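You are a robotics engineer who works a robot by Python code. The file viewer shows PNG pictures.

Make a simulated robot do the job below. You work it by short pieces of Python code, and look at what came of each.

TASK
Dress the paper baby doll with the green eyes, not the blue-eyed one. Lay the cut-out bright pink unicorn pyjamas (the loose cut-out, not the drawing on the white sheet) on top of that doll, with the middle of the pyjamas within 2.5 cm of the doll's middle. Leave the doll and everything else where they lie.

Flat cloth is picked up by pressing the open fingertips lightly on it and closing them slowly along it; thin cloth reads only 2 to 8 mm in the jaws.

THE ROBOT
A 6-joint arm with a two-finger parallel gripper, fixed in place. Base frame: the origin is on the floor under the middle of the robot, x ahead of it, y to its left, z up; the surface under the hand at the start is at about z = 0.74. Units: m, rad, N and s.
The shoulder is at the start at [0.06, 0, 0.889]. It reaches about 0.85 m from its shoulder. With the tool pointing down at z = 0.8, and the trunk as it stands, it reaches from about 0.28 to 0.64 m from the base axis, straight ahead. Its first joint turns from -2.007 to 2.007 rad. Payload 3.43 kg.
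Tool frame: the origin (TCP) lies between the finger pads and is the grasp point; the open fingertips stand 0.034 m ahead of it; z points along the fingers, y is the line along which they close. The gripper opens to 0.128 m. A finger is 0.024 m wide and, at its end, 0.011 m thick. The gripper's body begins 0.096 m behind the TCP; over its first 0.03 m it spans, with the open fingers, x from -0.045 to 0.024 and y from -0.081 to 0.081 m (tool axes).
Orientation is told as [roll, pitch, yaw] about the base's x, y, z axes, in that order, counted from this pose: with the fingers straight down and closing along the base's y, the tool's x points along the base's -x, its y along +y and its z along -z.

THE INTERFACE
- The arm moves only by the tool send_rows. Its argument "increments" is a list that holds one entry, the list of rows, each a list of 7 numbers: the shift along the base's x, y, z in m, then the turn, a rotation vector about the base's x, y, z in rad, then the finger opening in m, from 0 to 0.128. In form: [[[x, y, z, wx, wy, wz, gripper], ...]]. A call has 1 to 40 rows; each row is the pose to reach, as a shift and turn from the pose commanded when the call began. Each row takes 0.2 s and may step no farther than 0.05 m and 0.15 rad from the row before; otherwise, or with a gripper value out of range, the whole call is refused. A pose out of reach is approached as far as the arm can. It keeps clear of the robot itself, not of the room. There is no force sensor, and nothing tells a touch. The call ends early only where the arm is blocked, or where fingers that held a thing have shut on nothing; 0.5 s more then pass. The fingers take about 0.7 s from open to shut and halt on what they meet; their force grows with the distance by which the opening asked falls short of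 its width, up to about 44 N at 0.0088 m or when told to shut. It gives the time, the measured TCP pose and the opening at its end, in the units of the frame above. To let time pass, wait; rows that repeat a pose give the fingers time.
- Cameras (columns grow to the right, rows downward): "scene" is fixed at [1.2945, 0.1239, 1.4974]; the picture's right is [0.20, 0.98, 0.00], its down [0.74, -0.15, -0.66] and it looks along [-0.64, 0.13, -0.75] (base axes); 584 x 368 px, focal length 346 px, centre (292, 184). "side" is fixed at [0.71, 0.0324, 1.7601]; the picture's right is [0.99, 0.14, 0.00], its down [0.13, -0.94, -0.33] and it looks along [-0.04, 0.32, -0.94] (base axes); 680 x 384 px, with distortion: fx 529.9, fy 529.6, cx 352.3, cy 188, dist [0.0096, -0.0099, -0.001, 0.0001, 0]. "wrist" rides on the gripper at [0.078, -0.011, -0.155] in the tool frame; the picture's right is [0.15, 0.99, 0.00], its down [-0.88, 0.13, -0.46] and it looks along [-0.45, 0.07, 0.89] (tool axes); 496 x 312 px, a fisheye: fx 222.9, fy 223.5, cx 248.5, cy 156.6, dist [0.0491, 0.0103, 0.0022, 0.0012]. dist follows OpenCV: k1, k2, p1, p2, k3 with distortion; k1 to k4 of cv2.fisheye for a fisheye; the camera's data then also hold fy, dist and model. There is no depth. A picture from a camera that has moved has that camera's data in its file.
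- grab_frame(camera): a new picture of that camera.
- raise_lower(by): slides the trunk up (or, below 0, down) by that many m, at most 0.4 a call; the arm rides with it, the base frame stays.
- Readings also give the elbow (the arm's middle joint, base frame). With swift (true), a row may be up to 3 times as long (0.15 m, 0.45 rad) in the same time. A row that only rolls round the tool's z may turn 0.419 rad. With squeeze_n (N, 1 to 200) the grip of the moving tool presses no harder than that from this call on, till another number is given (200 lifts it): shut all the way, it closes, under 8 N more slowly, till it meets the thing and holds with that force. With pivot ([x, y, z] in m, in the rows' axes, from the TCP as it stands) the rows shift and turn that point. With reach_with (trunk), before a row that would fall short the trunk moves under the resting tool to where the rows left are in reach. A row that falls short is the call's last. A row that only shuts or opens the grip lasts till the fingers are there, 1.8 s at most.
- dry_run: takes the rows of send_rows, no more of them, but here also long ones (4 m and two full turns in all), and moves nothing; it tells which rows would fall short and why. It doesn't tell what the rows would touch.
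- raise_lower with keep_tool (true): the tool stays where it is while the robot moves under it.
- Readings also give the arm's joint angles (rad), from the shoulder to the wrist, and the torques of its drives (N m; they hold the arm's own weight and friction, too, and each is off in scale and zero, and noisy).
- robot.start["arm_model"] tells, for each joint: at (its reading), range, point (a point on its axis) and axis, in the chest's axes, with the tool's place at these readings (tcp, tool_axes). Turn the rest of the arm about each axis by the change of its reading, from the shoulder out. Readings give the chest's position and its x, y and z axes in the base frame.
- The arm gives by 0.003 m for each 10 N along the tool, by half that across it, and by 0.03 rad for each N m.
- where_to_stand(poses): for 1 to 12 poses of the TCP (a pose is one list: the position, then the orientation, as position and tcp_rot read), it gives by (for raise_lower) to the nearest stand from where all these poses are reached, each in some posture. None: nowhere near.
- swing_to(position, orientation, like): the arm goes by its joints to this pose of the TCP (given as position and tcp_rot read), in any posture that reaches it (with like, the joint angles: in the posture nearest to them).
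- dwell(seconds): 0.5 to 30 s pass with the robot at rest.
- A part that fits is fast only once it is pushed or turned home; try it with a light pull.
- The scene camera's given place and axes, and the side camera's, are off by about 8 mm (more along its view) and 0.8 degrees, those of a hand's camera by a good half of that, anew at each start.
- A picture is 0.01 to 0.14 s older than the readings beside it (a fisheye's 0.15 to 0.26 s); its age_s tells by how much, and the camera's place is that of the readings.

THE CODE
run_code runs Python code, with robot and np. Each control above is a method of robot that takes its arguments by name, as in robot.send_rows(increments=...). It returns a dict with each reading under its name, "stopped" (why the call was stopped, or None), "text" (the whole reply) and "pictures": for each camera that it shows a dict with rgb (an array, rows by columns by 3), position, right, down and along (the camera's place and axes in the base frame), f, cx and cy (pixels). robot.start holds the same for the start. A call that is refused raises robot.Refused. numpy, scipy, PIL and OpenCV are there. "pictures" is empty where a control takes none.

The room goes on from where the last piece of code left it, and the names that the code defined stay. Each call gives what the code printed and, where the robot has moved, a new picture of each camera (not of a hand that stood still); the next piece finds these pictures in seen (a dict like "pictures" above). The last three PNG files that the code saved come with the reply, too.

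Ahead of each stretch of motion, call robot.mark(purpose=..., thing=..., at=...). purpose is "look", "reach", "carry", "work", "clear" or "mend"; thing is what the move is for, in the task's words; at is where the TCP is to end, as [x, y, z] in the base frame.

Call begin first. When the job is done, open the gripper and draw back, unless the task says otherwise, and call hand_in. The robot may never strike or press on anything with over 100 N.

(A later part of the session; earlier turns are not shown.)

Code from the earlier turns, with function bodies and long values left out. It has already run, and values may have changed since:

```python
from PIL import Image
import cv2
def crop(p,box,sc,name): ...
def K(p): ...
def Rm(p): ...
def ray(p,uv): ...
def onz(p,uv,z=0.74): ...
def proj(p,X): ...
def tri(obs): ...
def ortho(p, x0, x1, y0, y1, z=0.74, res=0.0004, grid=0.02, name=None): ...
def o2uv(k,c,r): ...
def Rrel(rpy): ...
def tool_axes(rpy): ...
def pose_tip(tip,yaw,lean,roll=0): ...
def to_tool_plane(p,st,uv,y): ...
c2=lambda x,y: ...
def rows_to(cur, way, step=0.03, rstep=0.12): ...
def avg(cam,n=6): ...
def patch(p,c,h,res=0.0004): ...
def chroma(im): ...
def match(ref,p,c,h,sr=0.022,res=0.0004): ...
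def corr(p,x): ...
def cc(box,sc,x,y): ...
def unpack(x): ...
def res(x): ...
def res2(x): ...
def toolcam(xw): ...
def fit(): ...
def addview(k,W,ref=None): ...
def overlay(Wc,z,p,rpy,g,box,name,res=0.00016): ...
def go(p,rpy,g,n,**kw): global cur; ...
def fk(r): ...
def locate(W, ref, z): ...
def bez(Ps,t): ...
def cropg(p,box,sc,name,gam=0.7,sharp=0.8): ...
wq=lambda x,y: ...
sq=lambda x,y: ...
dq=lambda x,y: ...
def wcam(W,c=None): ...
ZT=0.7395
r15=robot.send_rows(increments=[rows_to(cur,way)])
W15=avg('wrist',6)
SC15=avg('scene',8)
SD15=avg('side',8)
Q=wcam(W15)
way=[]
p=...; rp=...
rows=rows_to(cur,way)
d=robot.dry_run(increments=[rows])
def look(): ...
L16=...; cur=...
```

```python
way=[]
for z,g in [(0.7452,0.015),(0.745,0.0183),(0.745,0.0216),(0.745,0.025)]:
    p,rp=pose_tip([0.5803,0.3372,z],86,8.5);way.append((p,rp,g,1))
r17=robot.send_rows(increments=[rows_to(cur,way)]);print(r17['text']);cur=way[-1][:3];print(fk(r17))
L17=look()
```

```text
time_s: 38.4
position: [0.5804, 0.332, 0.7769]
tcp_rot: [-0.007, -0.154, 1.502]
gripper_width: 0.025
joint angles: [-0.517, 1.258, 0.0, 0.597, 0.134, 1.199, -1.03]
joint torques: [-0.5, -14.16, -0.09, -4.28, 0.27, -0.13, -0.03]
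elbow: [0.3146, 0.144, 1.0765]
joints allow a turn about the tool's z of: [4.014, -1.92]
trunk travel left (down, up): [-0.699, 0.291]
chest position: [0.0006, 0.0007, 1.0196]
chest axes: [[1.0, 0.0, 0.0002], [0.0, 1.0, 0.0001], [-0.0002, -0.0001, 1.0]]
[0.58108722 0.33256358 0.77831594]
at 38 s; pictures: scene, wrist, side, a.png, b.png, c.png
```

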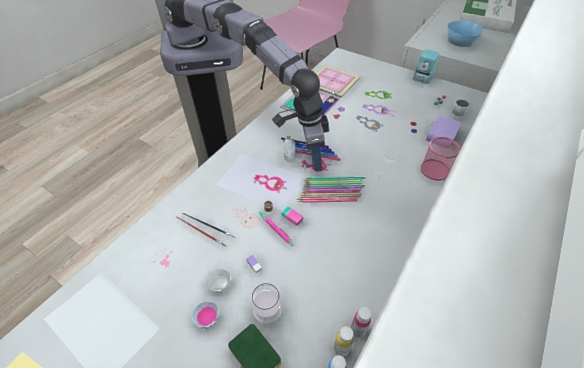

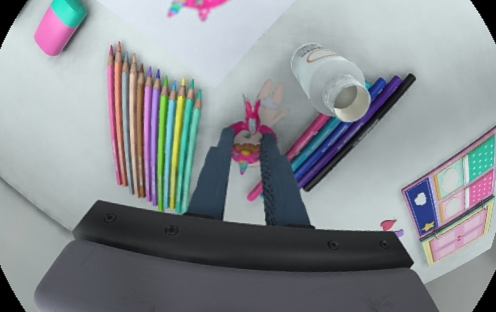

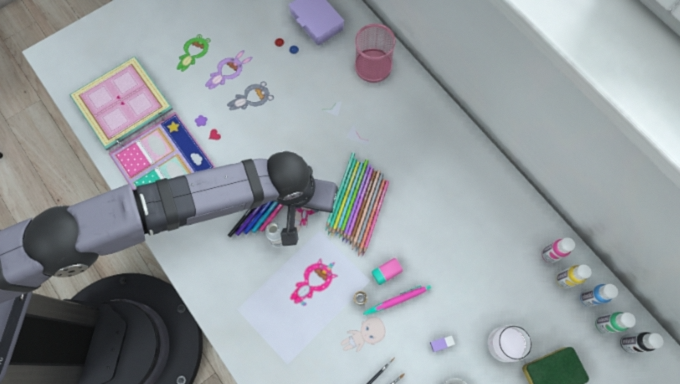

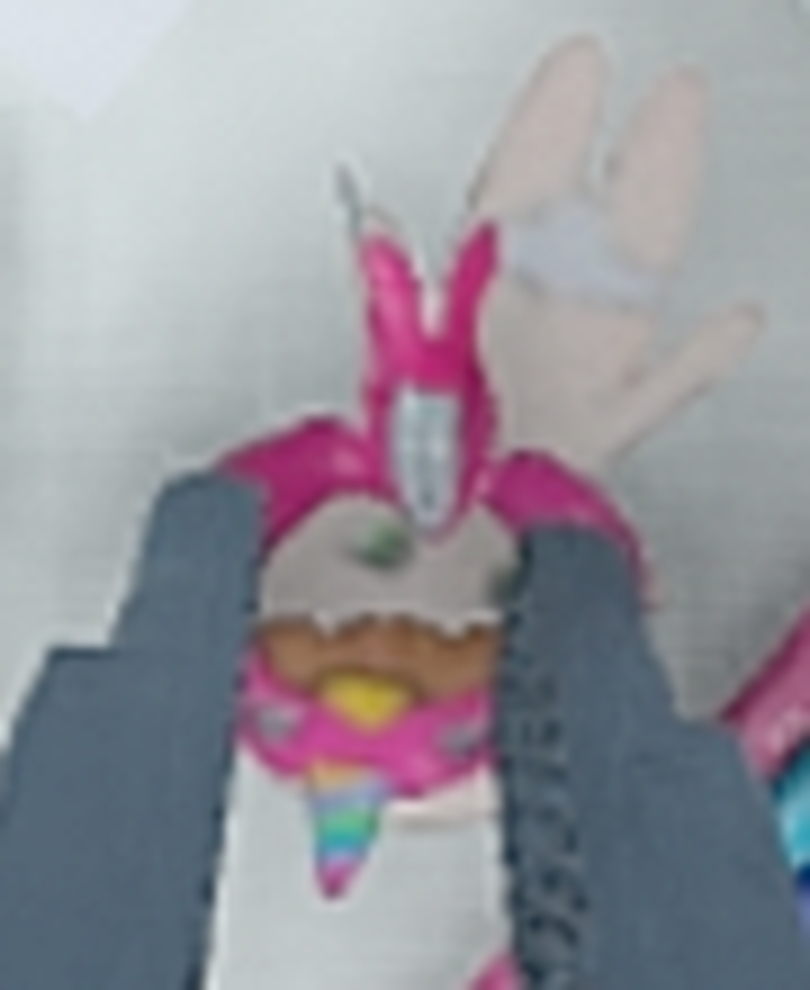

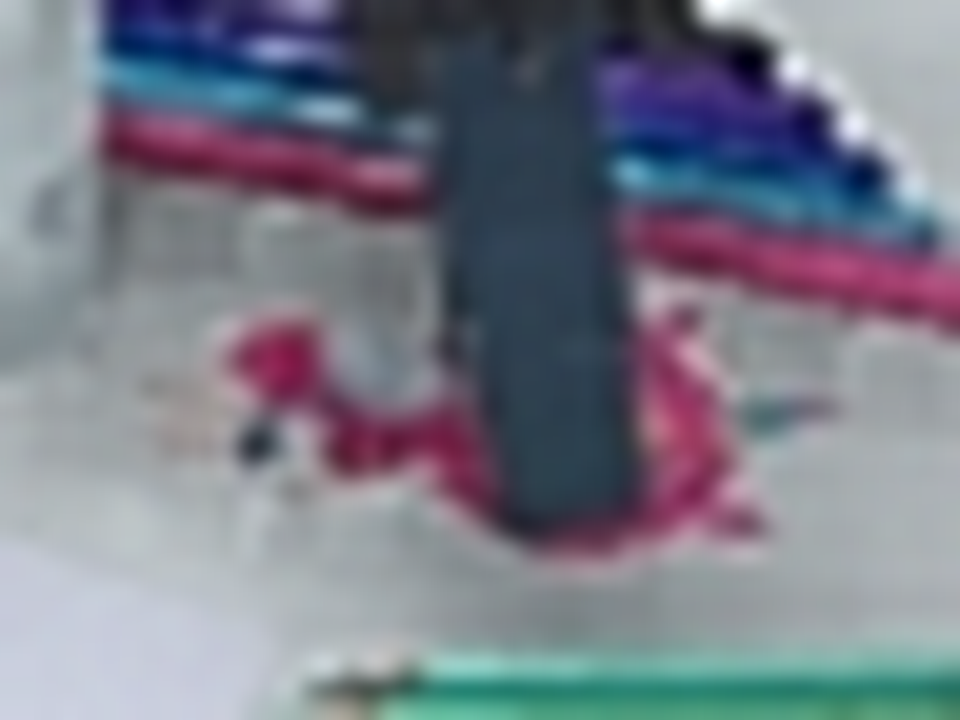

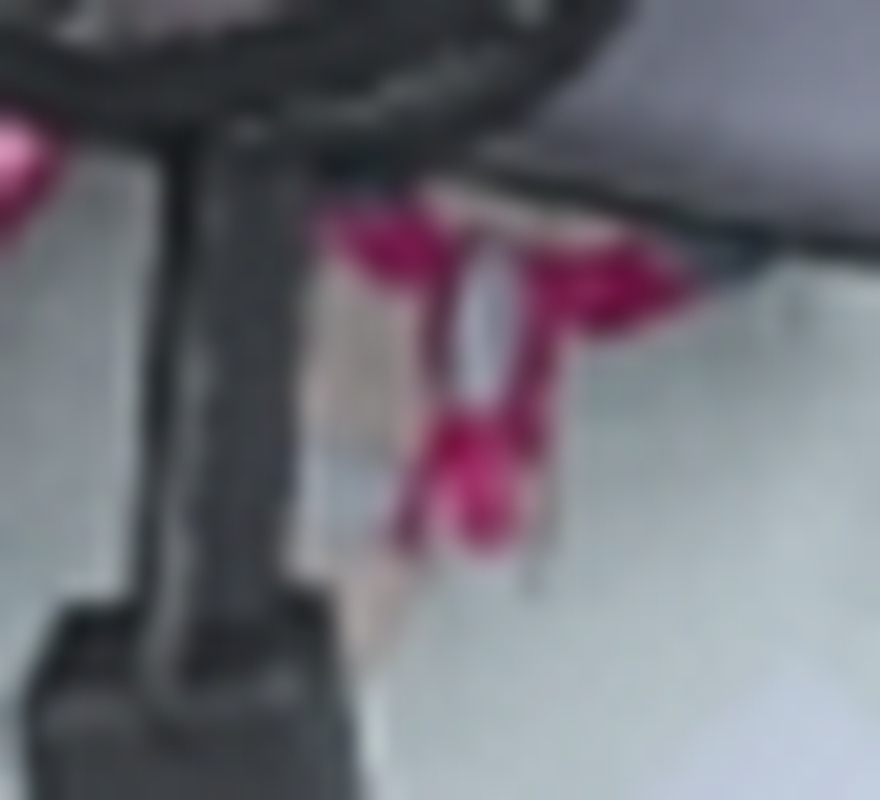

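```python
way=[]
for z,g in [(0.7442,0.025),(0.7435,0.025),(0.7435,0.0283),(0.7435,0.0316)]:
    p,rp=pose_tip([0.5803,0.3372,z],86,8.5);way.append((p,rp,g,1))
r18=robot.send_rows(increments=[rows_to(cur,way)]);print(r18['text']);cur=way[-1][:3];print(fk(r18))
L18=look()
```

```text
time_s: 44.1
position: [0.5816, 0.3326, 0.7764]
tcp_rot: [0.002, -0.158, 1.501]
gripper_width: 0.0322
joint angles: [-0.513, 1.274, 0.0, 0.569, 0.141, 1.218, -1.031]
joint torques: [-0.33, -13.93, -0.09, -4.79, 0.09, 0.01, 0.0]
elbow: [0.3168, 0.143, 1.0722]
joints allow a turn about the tool's z of: [4.014, -1.92]
trunk travel left (down, up): [-0.699, 0.291]
chest position: [0.0007, 0.0007, 1.0196]
chest axes: [[1.0, 0.0, 0.0002], [0.0, 1.0, 0.0001], [-0.0002, -0.0001, 1.0]]
[0.58140391 0.33198916 0.77731655]
at 44 s; pictures: scene, wrist, side, a.png, b.png, c.png
```

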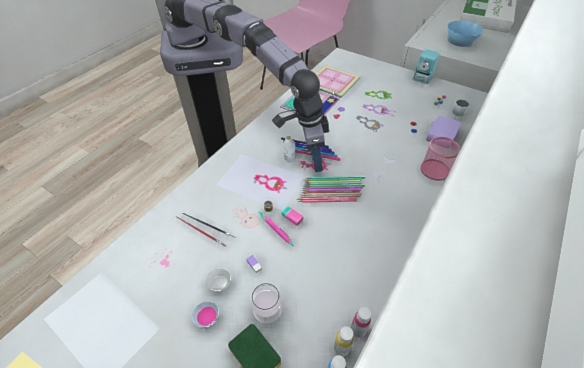

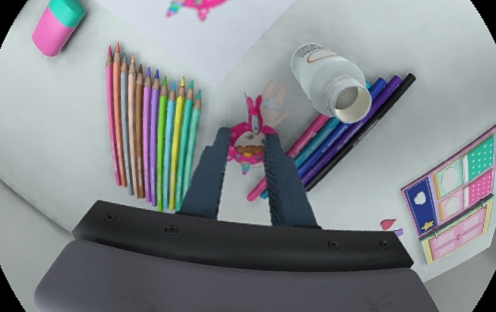

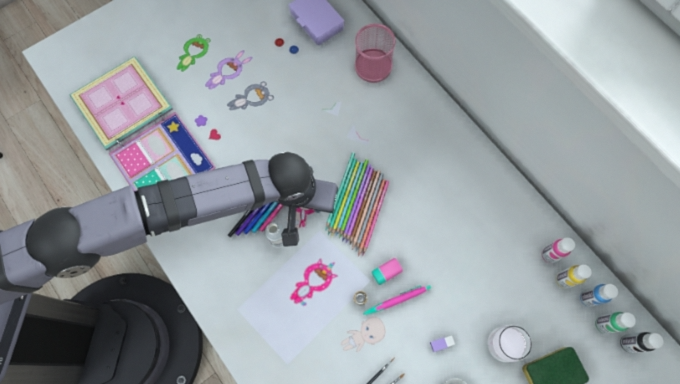

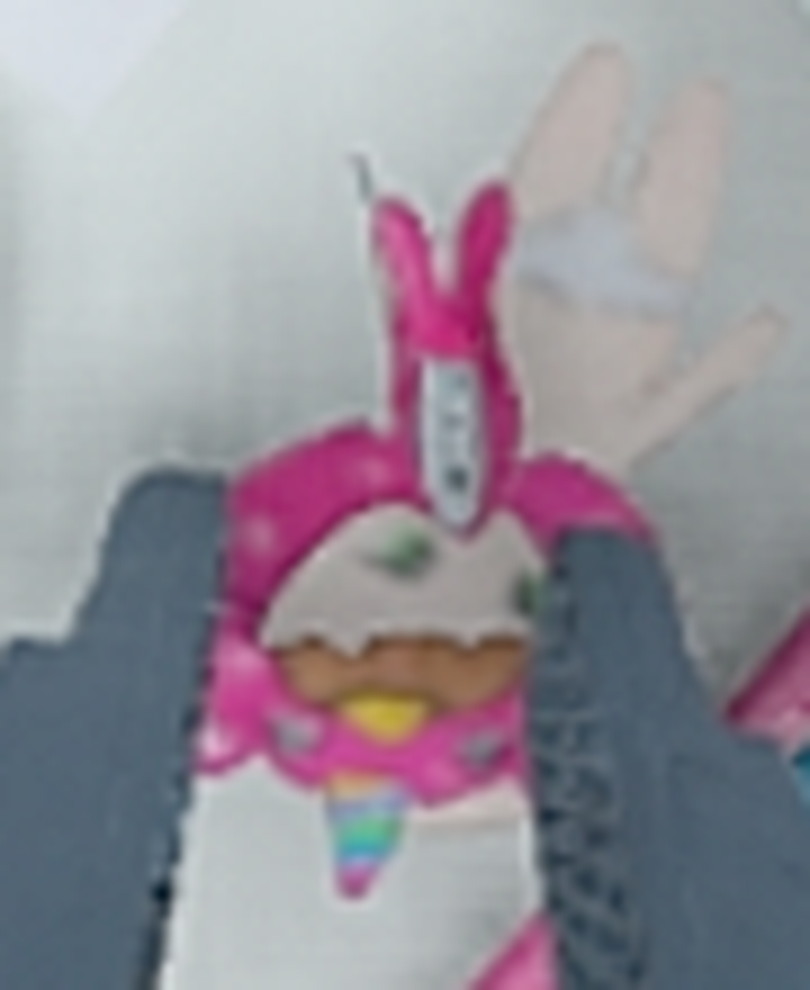

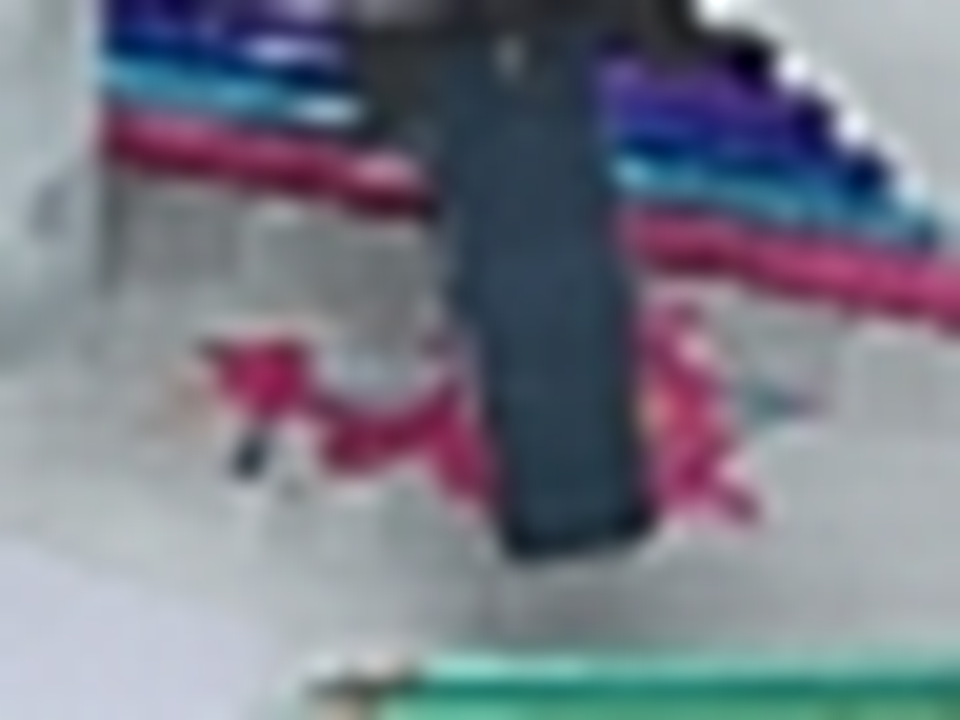

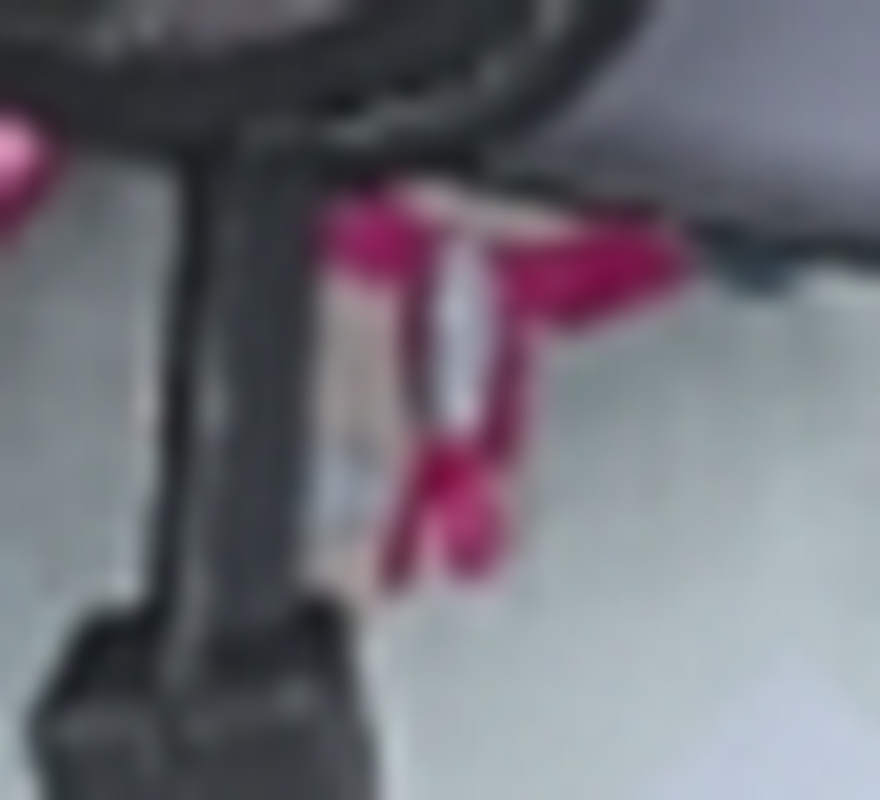

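```python
robot.mark(purpose='mend',thing='cut-out bright pink unicorn pyjamas',at=[float(v) for v in pose_tip([0.584,0.332,0.741],86,8)[0]])
way=[]
for tip,ln,g in [([0.5803,0.3372,0.749],8.5,0.0316),([0.5803,0.337,0.757],8.4,0.0316),([0.580,0.336,0.763],8.2,0.026),([0.5785,0.334,0.765],7.9,0.0125),([0.577,0.332,0.764],7.7,0.0125)]:
    p,rp=pose_tip(tip,86,ln);way.append((p,rp,g,1))
rows=rows_to(cur,way)
d=robot.dry_run(increments=[rows]);print(d['text'])
if 'every row' in d['text']:
    r19=robot.send_rows(increments=[rows]);print(r19['text']);cur=way[-1][:3];print(fk(r19))
    L19=look()
    p,rp=pose_tip([0.577,0.332,0.742],86,7.7)
    overlay(wcam(L19[0]),ZT+0.008,p,rp,0.0125,(0.52,0.64,0.265,0.39),'c.png',res=0.00014)
```

```text
every row is in reach
time_s: 45.5
position: [0.5773, 0.3273, 0.7978]
tcp_rot: [-0.002, -0.137, 1.504]
gripper_width: 0.013
joint angles: [-0.518, 1.213, 0.0, 0.621, 0.12, 1.232, -1.019]
joint torques: [-0.61, -14.22, 0.31, -5.34, 0.28, -0.03, -0.03]
elbow: [0.3122, 0.1423, 1.0904]
joints allow a turn about the tool's z of: [4.014, -1.92]
trunk travel left (down, up): [-0.699, 0.291]
chest position: [0.0007, 0.0007, 1.0196]
chest axes: [[1.0, 0.0, 0.0001], [0.0, 1.0, 0.0002], [-0.0001, -0.0002, 1.0]]
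[0.57790885 0.32806375 0.79716555]
at 45 s; pictures: scene, wrist, side, a.png, b.png, c.png
```

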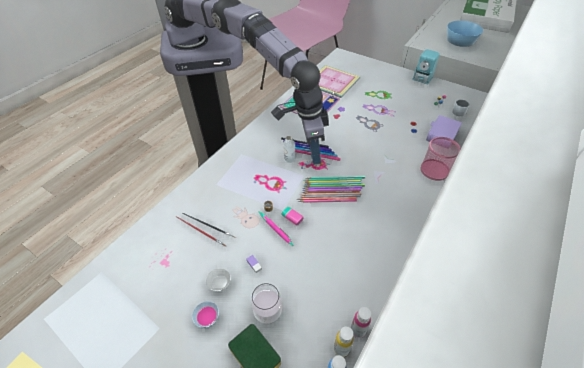

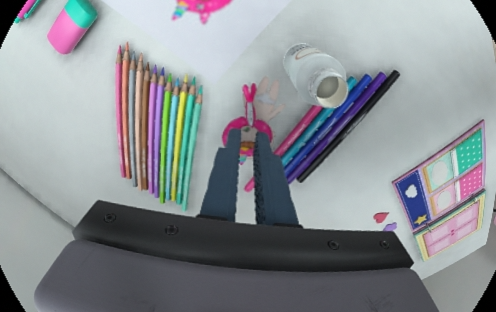

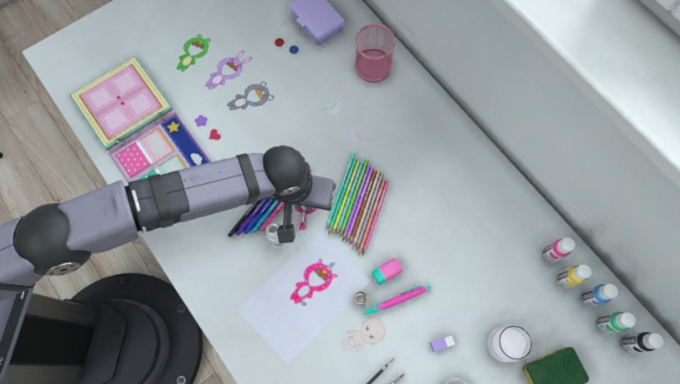

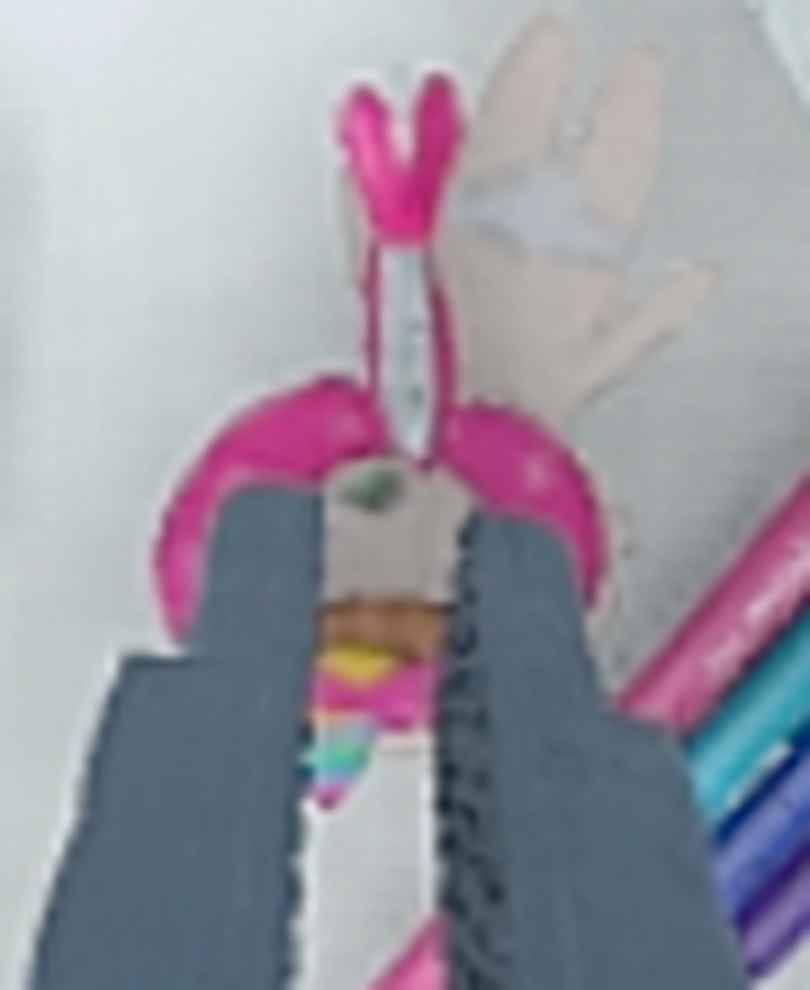

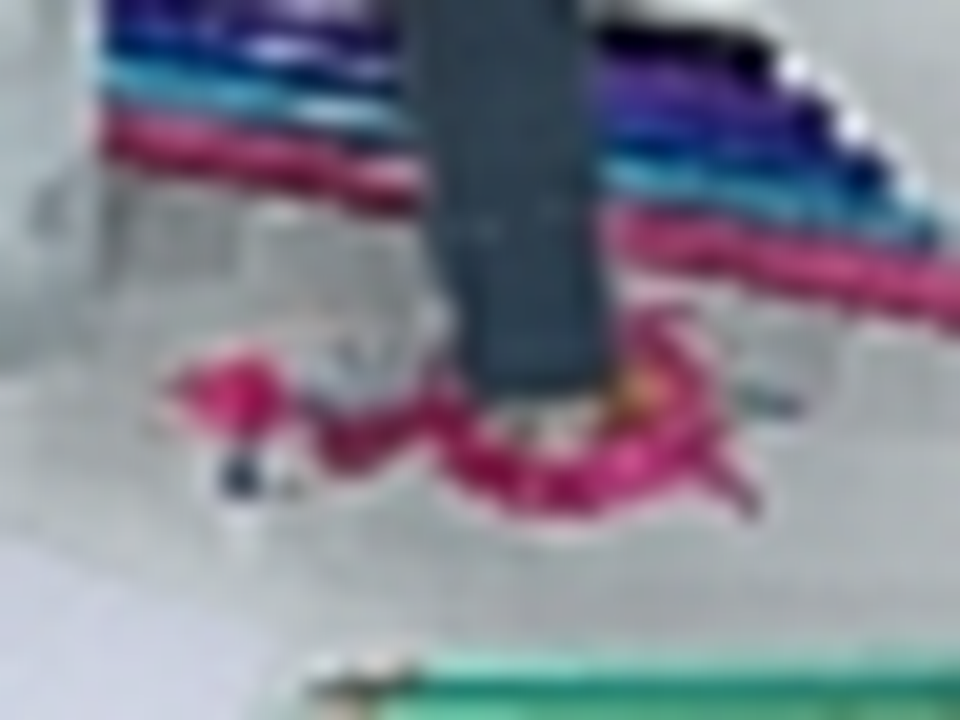

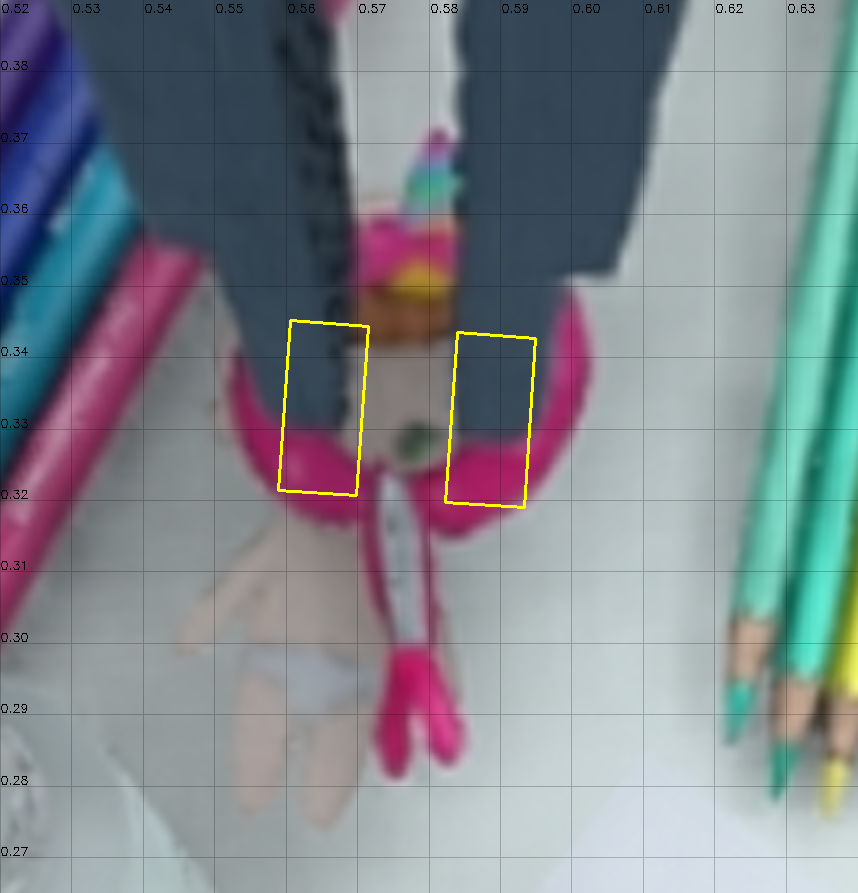

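```python
way=[]
for z in [0.760,0.756,0.752,0.7485,0.745,0.742,0.7395]:
    p,rp=pose_tip([0.5762,0.3315,z],86,7.7);way.append((p,rp,0.0125,1))
for dx,g in [(0.0,0.0125),(0.0016,0.0158),(0.0033,0.0191)]:
    p,rp=pose_tip([0.5762+dx,0.3315,0.739],86,7.7);way.append((p,rp,g,1))
rows=rows_to(cur,way)
r20=robot.send_rows(increments=[rows]);print(r20['text']);cur=way[-1][:3];print(fk(r20),cur[0])
L20=look()
```

```text
time_s: 47.7
position: [0.5804, 0.3284, 0.7768]
tcp_rot: [-0.003, -0.139, 1.504]
gripper_width: 0.0193
joint angles: [-0.515, 1.264, 0.0, 0.59, 0.124, 1.211, -1.026]
joint torques: [0.27, -11.24, -0.12, -3.61, -0.05, -0.34, -0.03]
elbow: [0.3158, 0.1441, 1.0737]
joints allow a turn about the tool's z of: [4.014, -1.92]
trunk travel left (down, up): [-0.699, 0.291]
chest position: [-0.0008, -0.0009, 1.0184]
chest axes: [[1.0, 0.0, 0.0008], [0.0, 1.0, 0.0004], [-0.0008, -0.0004, 1.0]]
[0.57930286 0.32681773 0.77514986] [0.57918222 0.32695557 0.77269343]
at 48 s; pictures: scene, wrist, side, a.png, b.png, c.png
```

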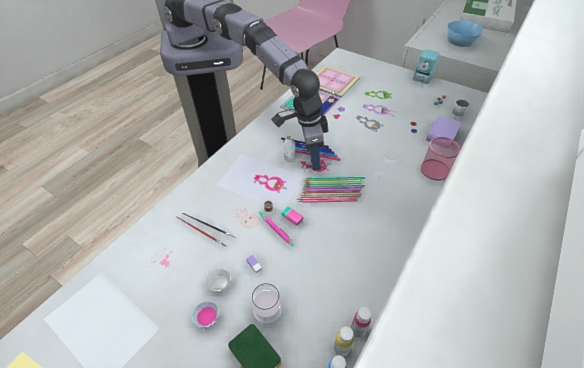

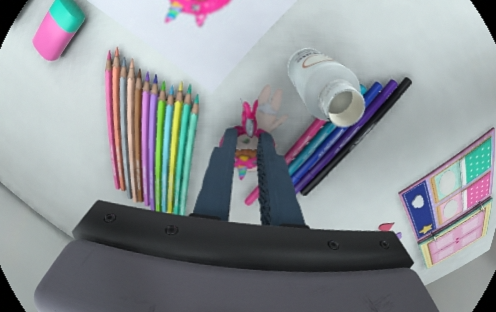

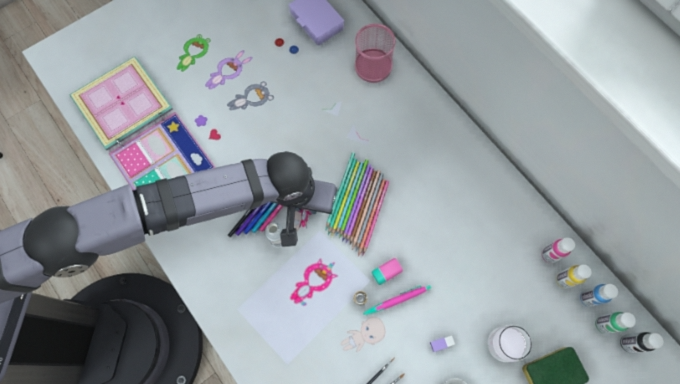

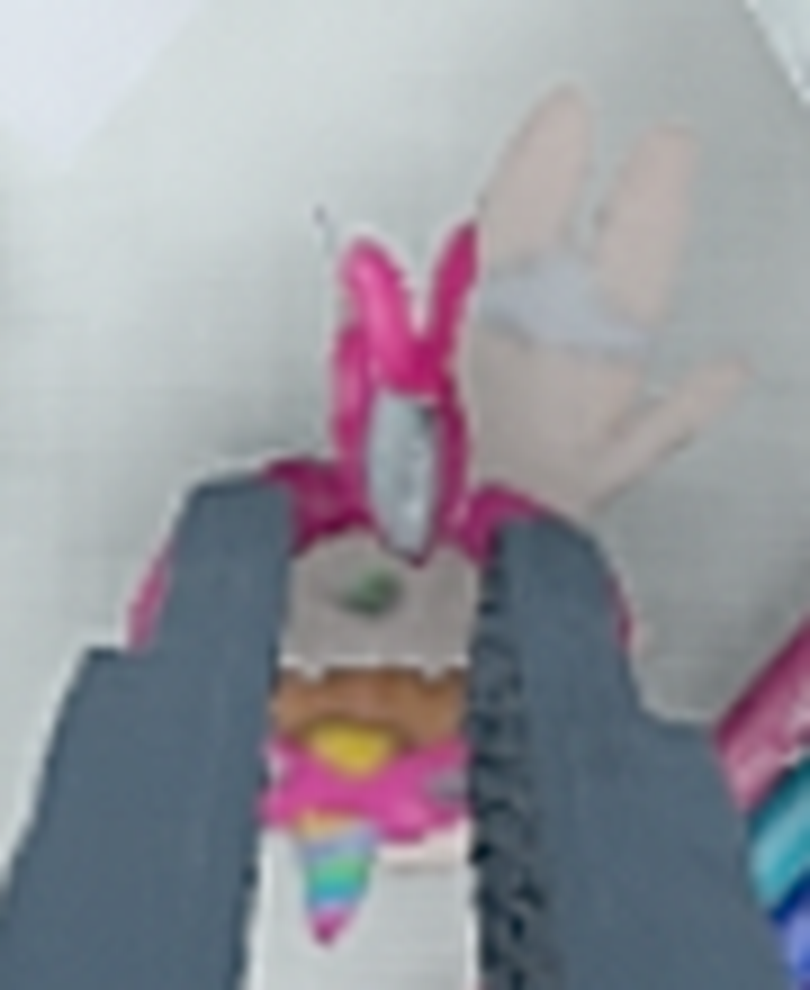

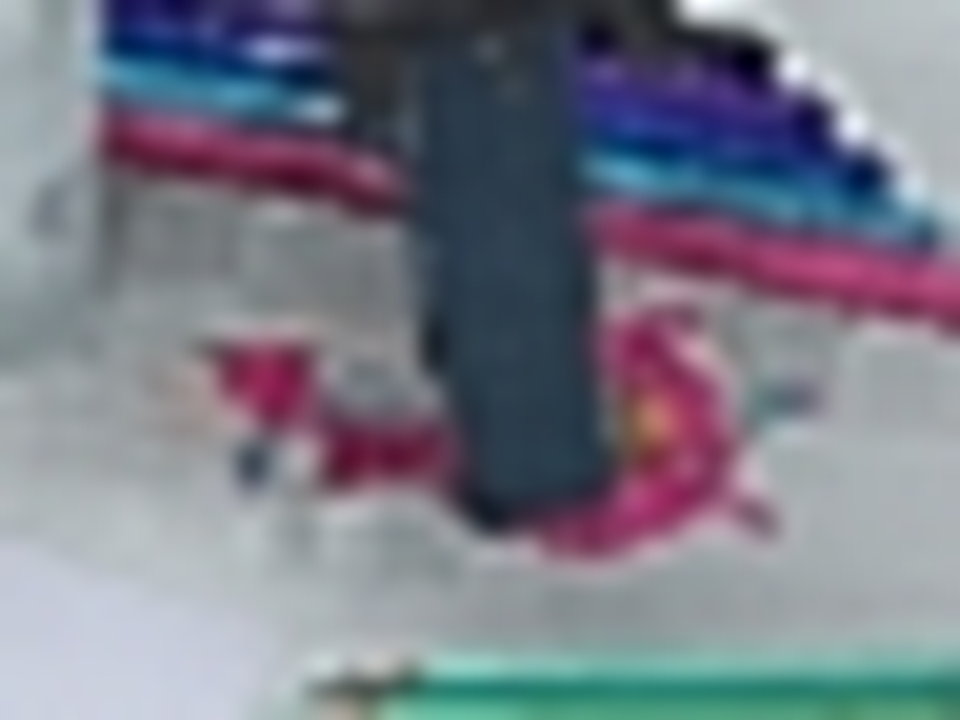

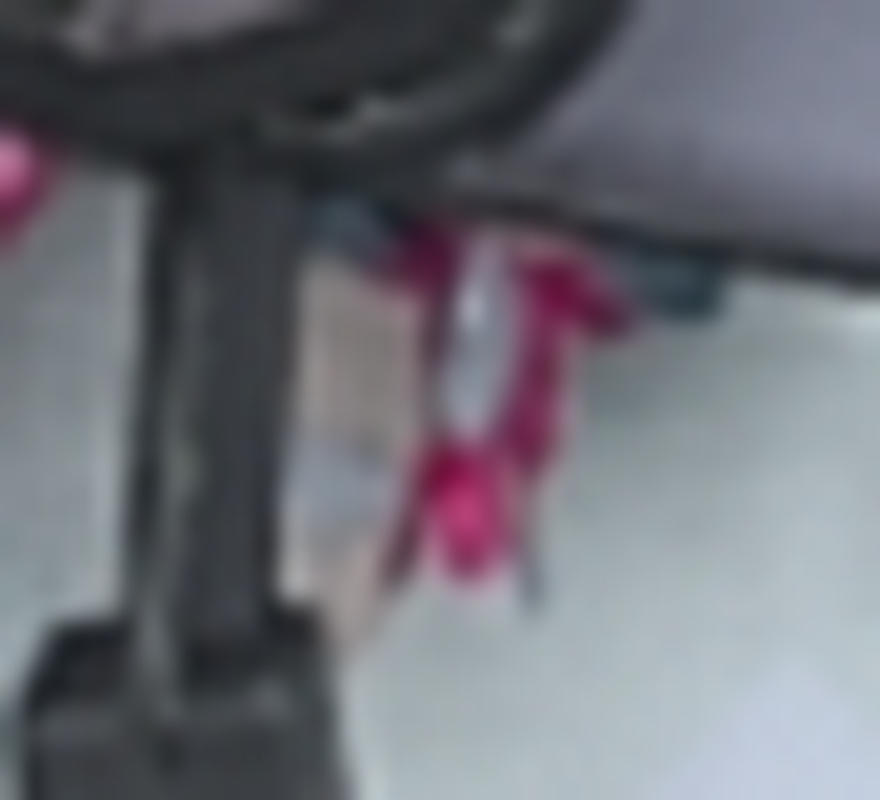

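```python
way=[]
for dx,g in [(0.005,0.0224),(0.0066,0.0257)]:
    p,rp=pose_tip([0.5762+dx,0.3315,0.739],86,7.7);way.append((p,rp,g,1))
rows=rows_to(cur,way)
r21=robot.send_rows(increments=[rows]);print(r21['text']);cur=way[-1][:3];print(fk(r21),cur[0])
L21=look()
```

```text
time_s: 48.7
position: [0.5824, 0.3269, 0.7765]
tcp_rot: [0.0, -0.143, 1.503]
gripper_width: 0.0257
joint angles: [-0.511, 1.285, 0.0, 0.552, 0.126, 1.23, -1.028]
joint torques: [-0.27, -11.46, 0.68, -3.82, -0.12, -0.28, -0.01]
elbow: [0.3168, 0.1418, 1.0729]
joints allow a turn about the tool's z of: [4.014, -1.92]
trunk travel left (down, up): [-0.699, 0.291]
chest position: [-0.0008, -0.0008, 1.0184]
chest axes: [[1.0, 0.0, 0.0008], [0.0, 1.0, 0.0004], [-0.0008, -0.0004, 1.0]]
[0.58153055 0.32612129 0.77412701] [0.58248222 0.32695557 0.77269343]
at 49 s; pictures: scene, wrist, side, a.png, b.png, c.png
```

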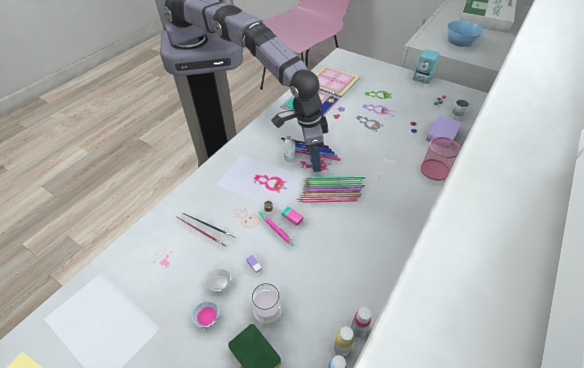

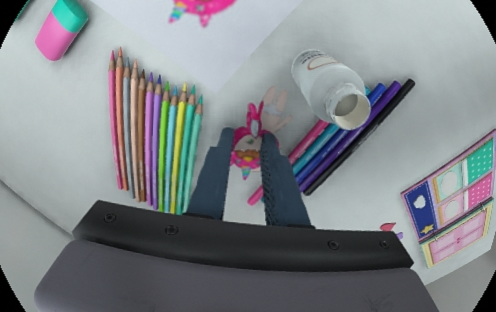

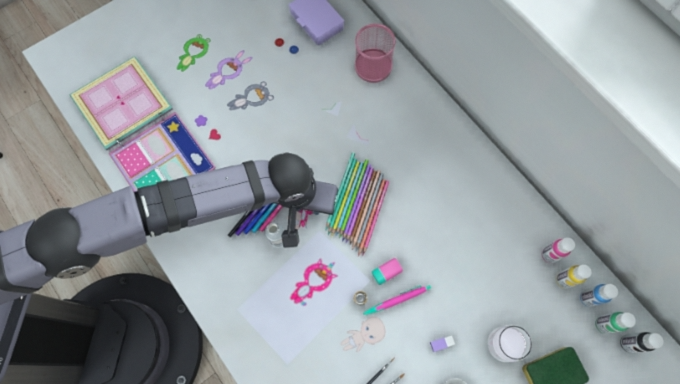

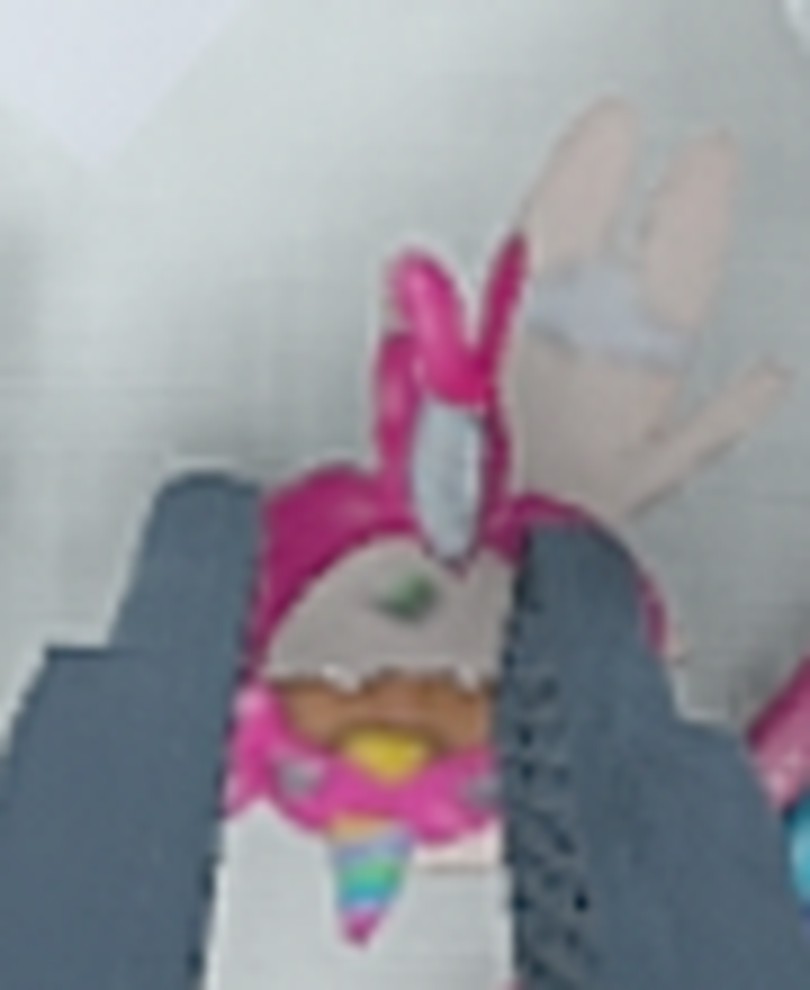

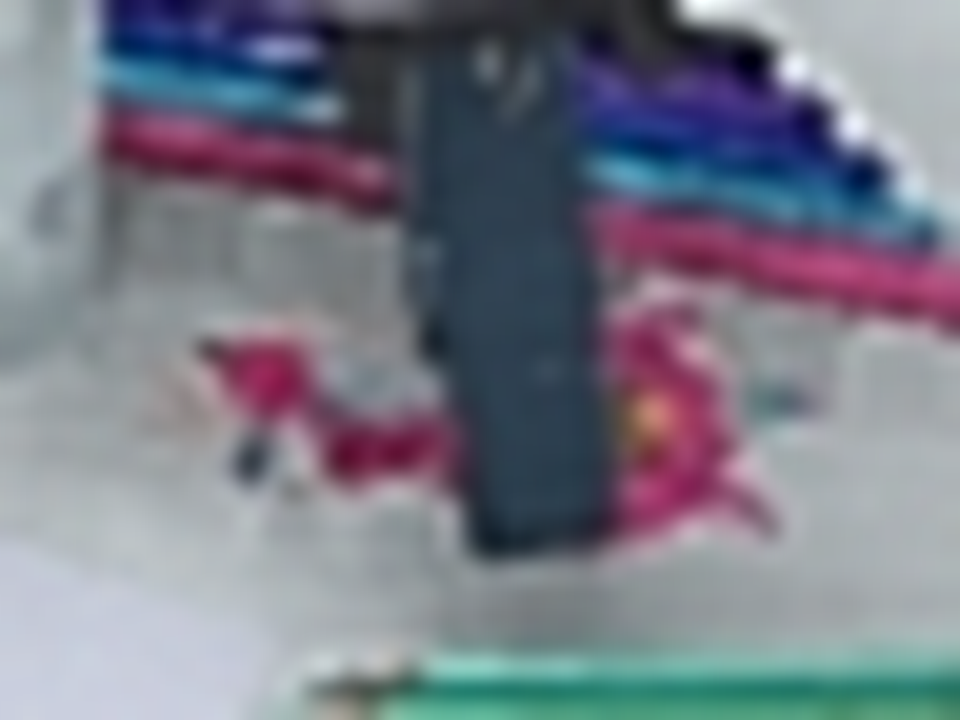

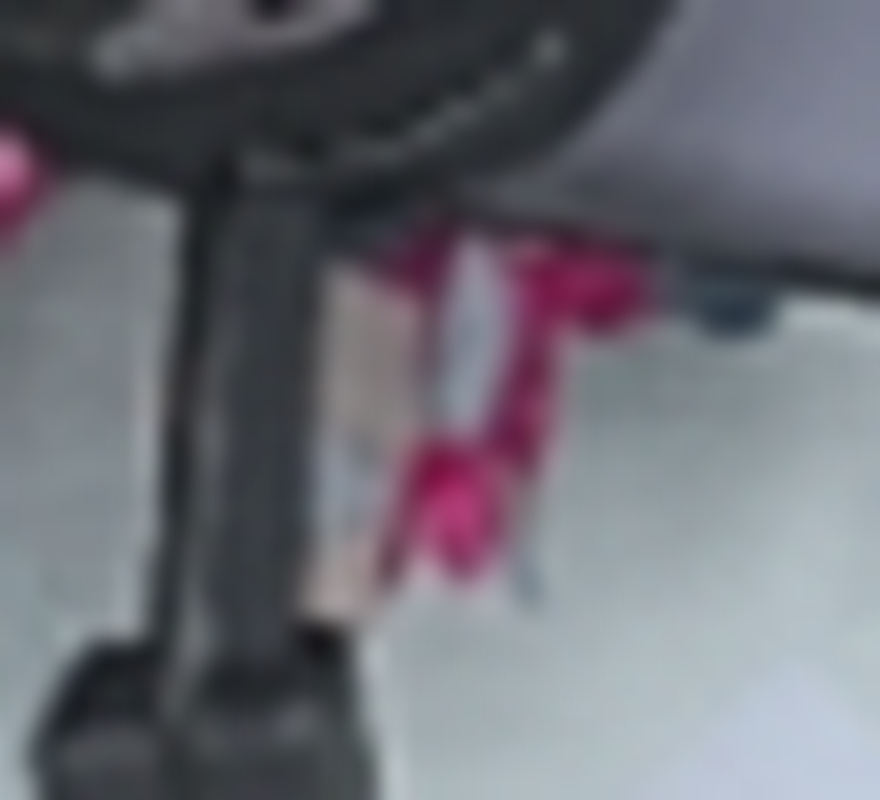

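```python
# doll outline from the early view, moved to where the doll is now
tr=lambda pts:np.array([[0.50+c*0.00016,0.39-r*0.00016] for c,r in pts])
outline=tr([(440,412),(410,350),(388,335),(390,305),(402,255),(440,170),(490,130),(550,118),(620,140),(670,185),(690,255),(672,330),(650,372),(660,392),(635,418),(560,438),(500,434),(440,412),(385,465),(343,525),(358,535),(410,487),(390,600),(392,665),(410,682),(430,660),(452,595),(455,680),(475,697),(505,660),(540,550),(548,505),(570,570),(605,598),(600,530),(560,440)])
key=tr([(485,320),(570,348),(350,530),(408,682),(472,697)])
def rigid(A,B):
    a,b=A.mean(0),B.mean(0);H=(A-a).T@(B-b);th=np.arctan2(H[0,1]-H[1,0],H[0,0]+H[1,1]);R=np.array([[np.cos(th),-np.sin(th)],[np.sin(th),np.cos(th)]]);return R,b-R@a,th
ims=[]
for L,c,kp in [(L20,(pose_tip([0.5795,0.3315,0.7425],86,7.7)+(0.0193,)),[(368,592),(745,365),(678,125),(570,85)]),(L16,(pose_tip([0.5803,0.3372,0.7456],86,8.5)+(0.015,)),[(378,540),(755,300),(685,55),(580,25)])]:
    Q=wcam(L[0],c)
    B=np.array([onz(Q,cc((205,75),9,*k),ZT+0.001)[0][:2] for k in kp])
    R,t,th=rigid(key[1:],B);print(np.degrees(th),(outline@R.T+t).mean(0)-outline.mean(0),np.round(key[1:]@R.T+t-B,4).tolist())
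    box=(0.53,0.62,0.27,0.385);res=0.00014
    overlay(Q,ZT+0.002,c[0],c[1],c[2],box,'t.png',res=res);im=np.array(Image.open('t.png'))
    O=outline@R.T+t
    cv2.polylines(im,[np.int32(np.c_[(O[:,0]-box[0])/res,(box[3]-O[:,1])/res])],False,(0,255,0),2);ims.append(im)
import os;os.remove('t.png')
Image.fromarray(np.hstack(ims)).save('a.png')
```

```text
0.5790213396205447 [-0.01002328 -0.00203364] [[0.0001, 0.0005], [0.0003, 0.0001], [-0.0001, -0.0006], [-0.0002, -0.0]]
1.4664616685907992 [-0.00994186 -0.00158794] [[-0.0002, -0.0001], [0.0002, 0.0003], [-0.0001, 0.0], [0.0002, -0.0002]]
at 49 s; pictures: a.png
```

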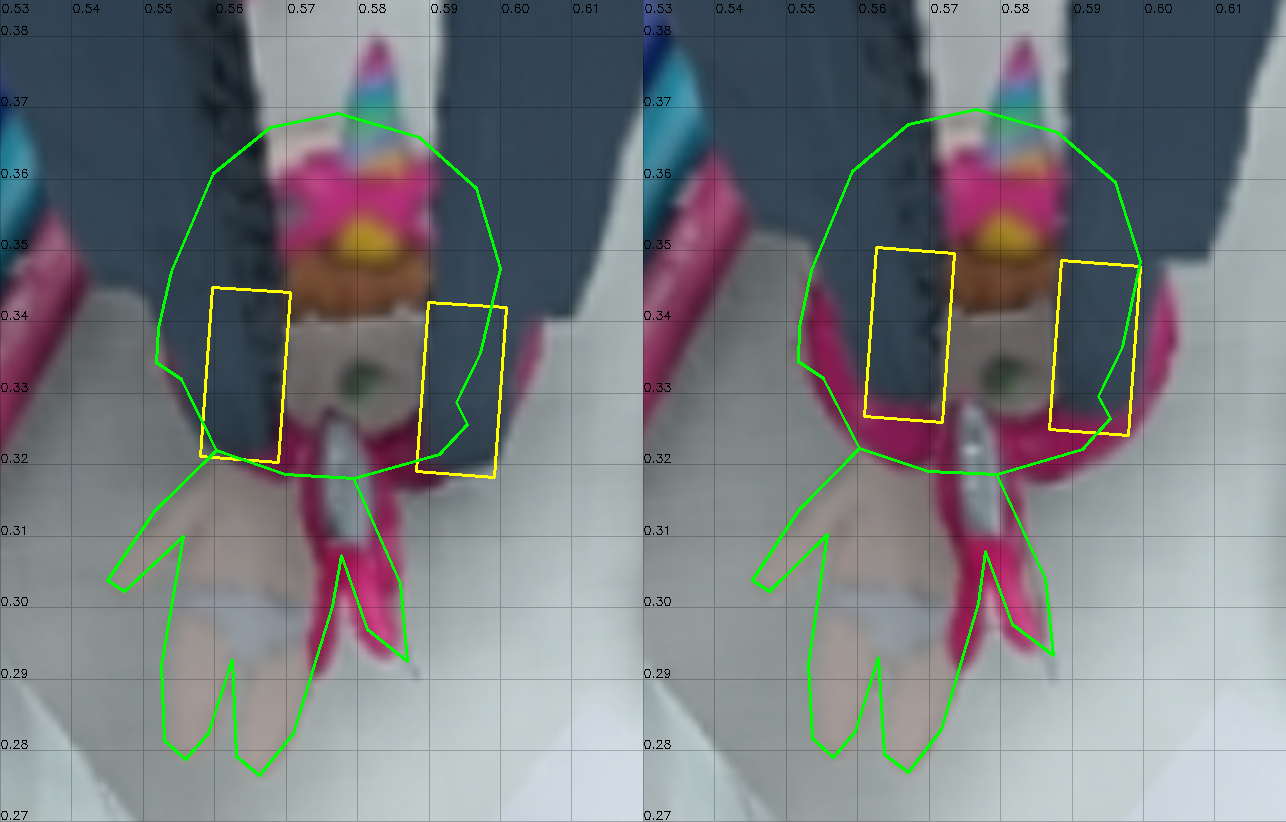

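```python
robot.mark(purpose='mend',thing='cut-out bright pink unicorn pyjamas',at=[float(v) for v in pose_tip([0.586,0.336,0.742],85,8.5)[0]])
way=[]
for tip,ln,g in [([0.5855,0.332,0.7392],7.9,0.0257),([0.589,0.3325,0.7392],8.2,0.0257),([0.592,0.333,0.7392],8.5,0.0257),([0.592,0.333,0.746],8.7,0.0257),([0.592,0.333,0.756],8.7,0.0257),([0.591,0.334,0.763],8.7,0.021),([0.588,0.3355,0.764],8.7,0.0125),([0.586,0.3365,0.763],8.7,0.0125)]:
    p,rp=pose_tip(tip,86,ln);way.append((p,rp,g,1))
print([round(float(np.linalg.norm(p-0.251*tool_axes(rp)[:,2]-[0.06,0,1.019])),4) for p,rp,_,_ in way])
rows=rows_to(cur,way)
d=robot.dry_run(increments=[rows]);print(d['text'])
```

```text
[0.5992, 0.6017, 0.6038, 0.6033, 0.6036, 0.6034, 0.6016, 0.6003]
every row is in reach
at 49 s; pictures: scene, wrist, side
```

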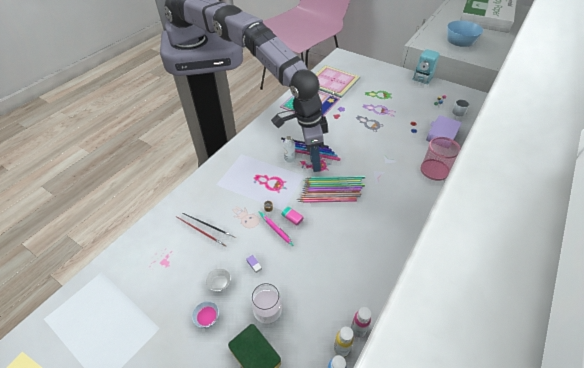

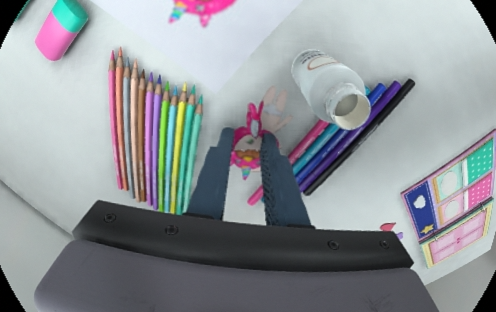

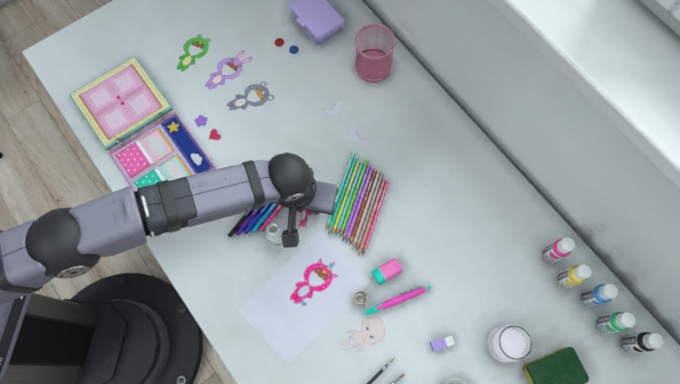

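```python
way=[]
for tip,ln,g in [([0.5855,0.3315,0.7393],8.4,0.0257),([0.5883,0.3317,0.7395],9.1,0.0257),([0.591,0.332,0.7396],9.7,0.0257),([0.591,0.332,0.746],9.7,0.0257),([0.591,0.332,0.756],9.7,0.0257),([0.590,0.333,0.763],9.6,0.021),([0.587,0.3345,0.764],9.3,0.0125),([0.5845,0.336,0.763],9.0,0.0125)]:
    p,rp=pose_tip(tip,86,ln);way.append((p,rp,g,1))
print([round(float(np.linalg.norm(p-0.251*tool_axes(rp)[:,2]-[0.06,0,1.019])),4) for p,rp,_,_ in way])
rows=rows_to(cur,way)
r22=robot.send_rows(increments=[rows]);print(r22['text']);cur=way[-1][:3];print(fk(r22),cur[0])
L22=look()
p,rp=pose_tip([0.5845,0.336,0.742],86,9)
overlay(wcam(L22[0]),ZT+0.008,p,rp,0.0125,(0.52,0.64,0.265,0.39),'c.png',res=0.00014)
```

```text
[0.5977, 0.5983, 0.5993, 0.5993, 0.5995, 0.5997, 0.5986, 0.5979]
time_s: 50.5
position: [0.5845, 0.3326, 0.7948]
tcp_rot: [-0.001, -0.16, 1.5]
gripper_width: 0.013
joint angles: [-0.51, 1.281, 0.0, 0.494, 0.141, 1.279, -1.026]
joint torques: [-0.3, -14.65, 0.36, -4.86, 0.17, -0.12, -0.03]
elbow: [0.3168, 0.1418, 1.0729]
joints allow a turn about the tool's z of: [4.014, -1.92]
trunk travel left (down, up): [-0.699, 0.291]
chest position: [-0.0008, -0.0004, 1.0185]
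chest axes: [[1.0, 0.0, 0.0], [0.0, 1.0, -0.0001], [0.0, 0.0001, 1.0]]
[0.58451013 0.33212834 0.79496202] [0.58412898 0.33069418 0.7965814 ]
at 51 s; pictures: scene, wrist, side, a.png, b.png, c.png
```

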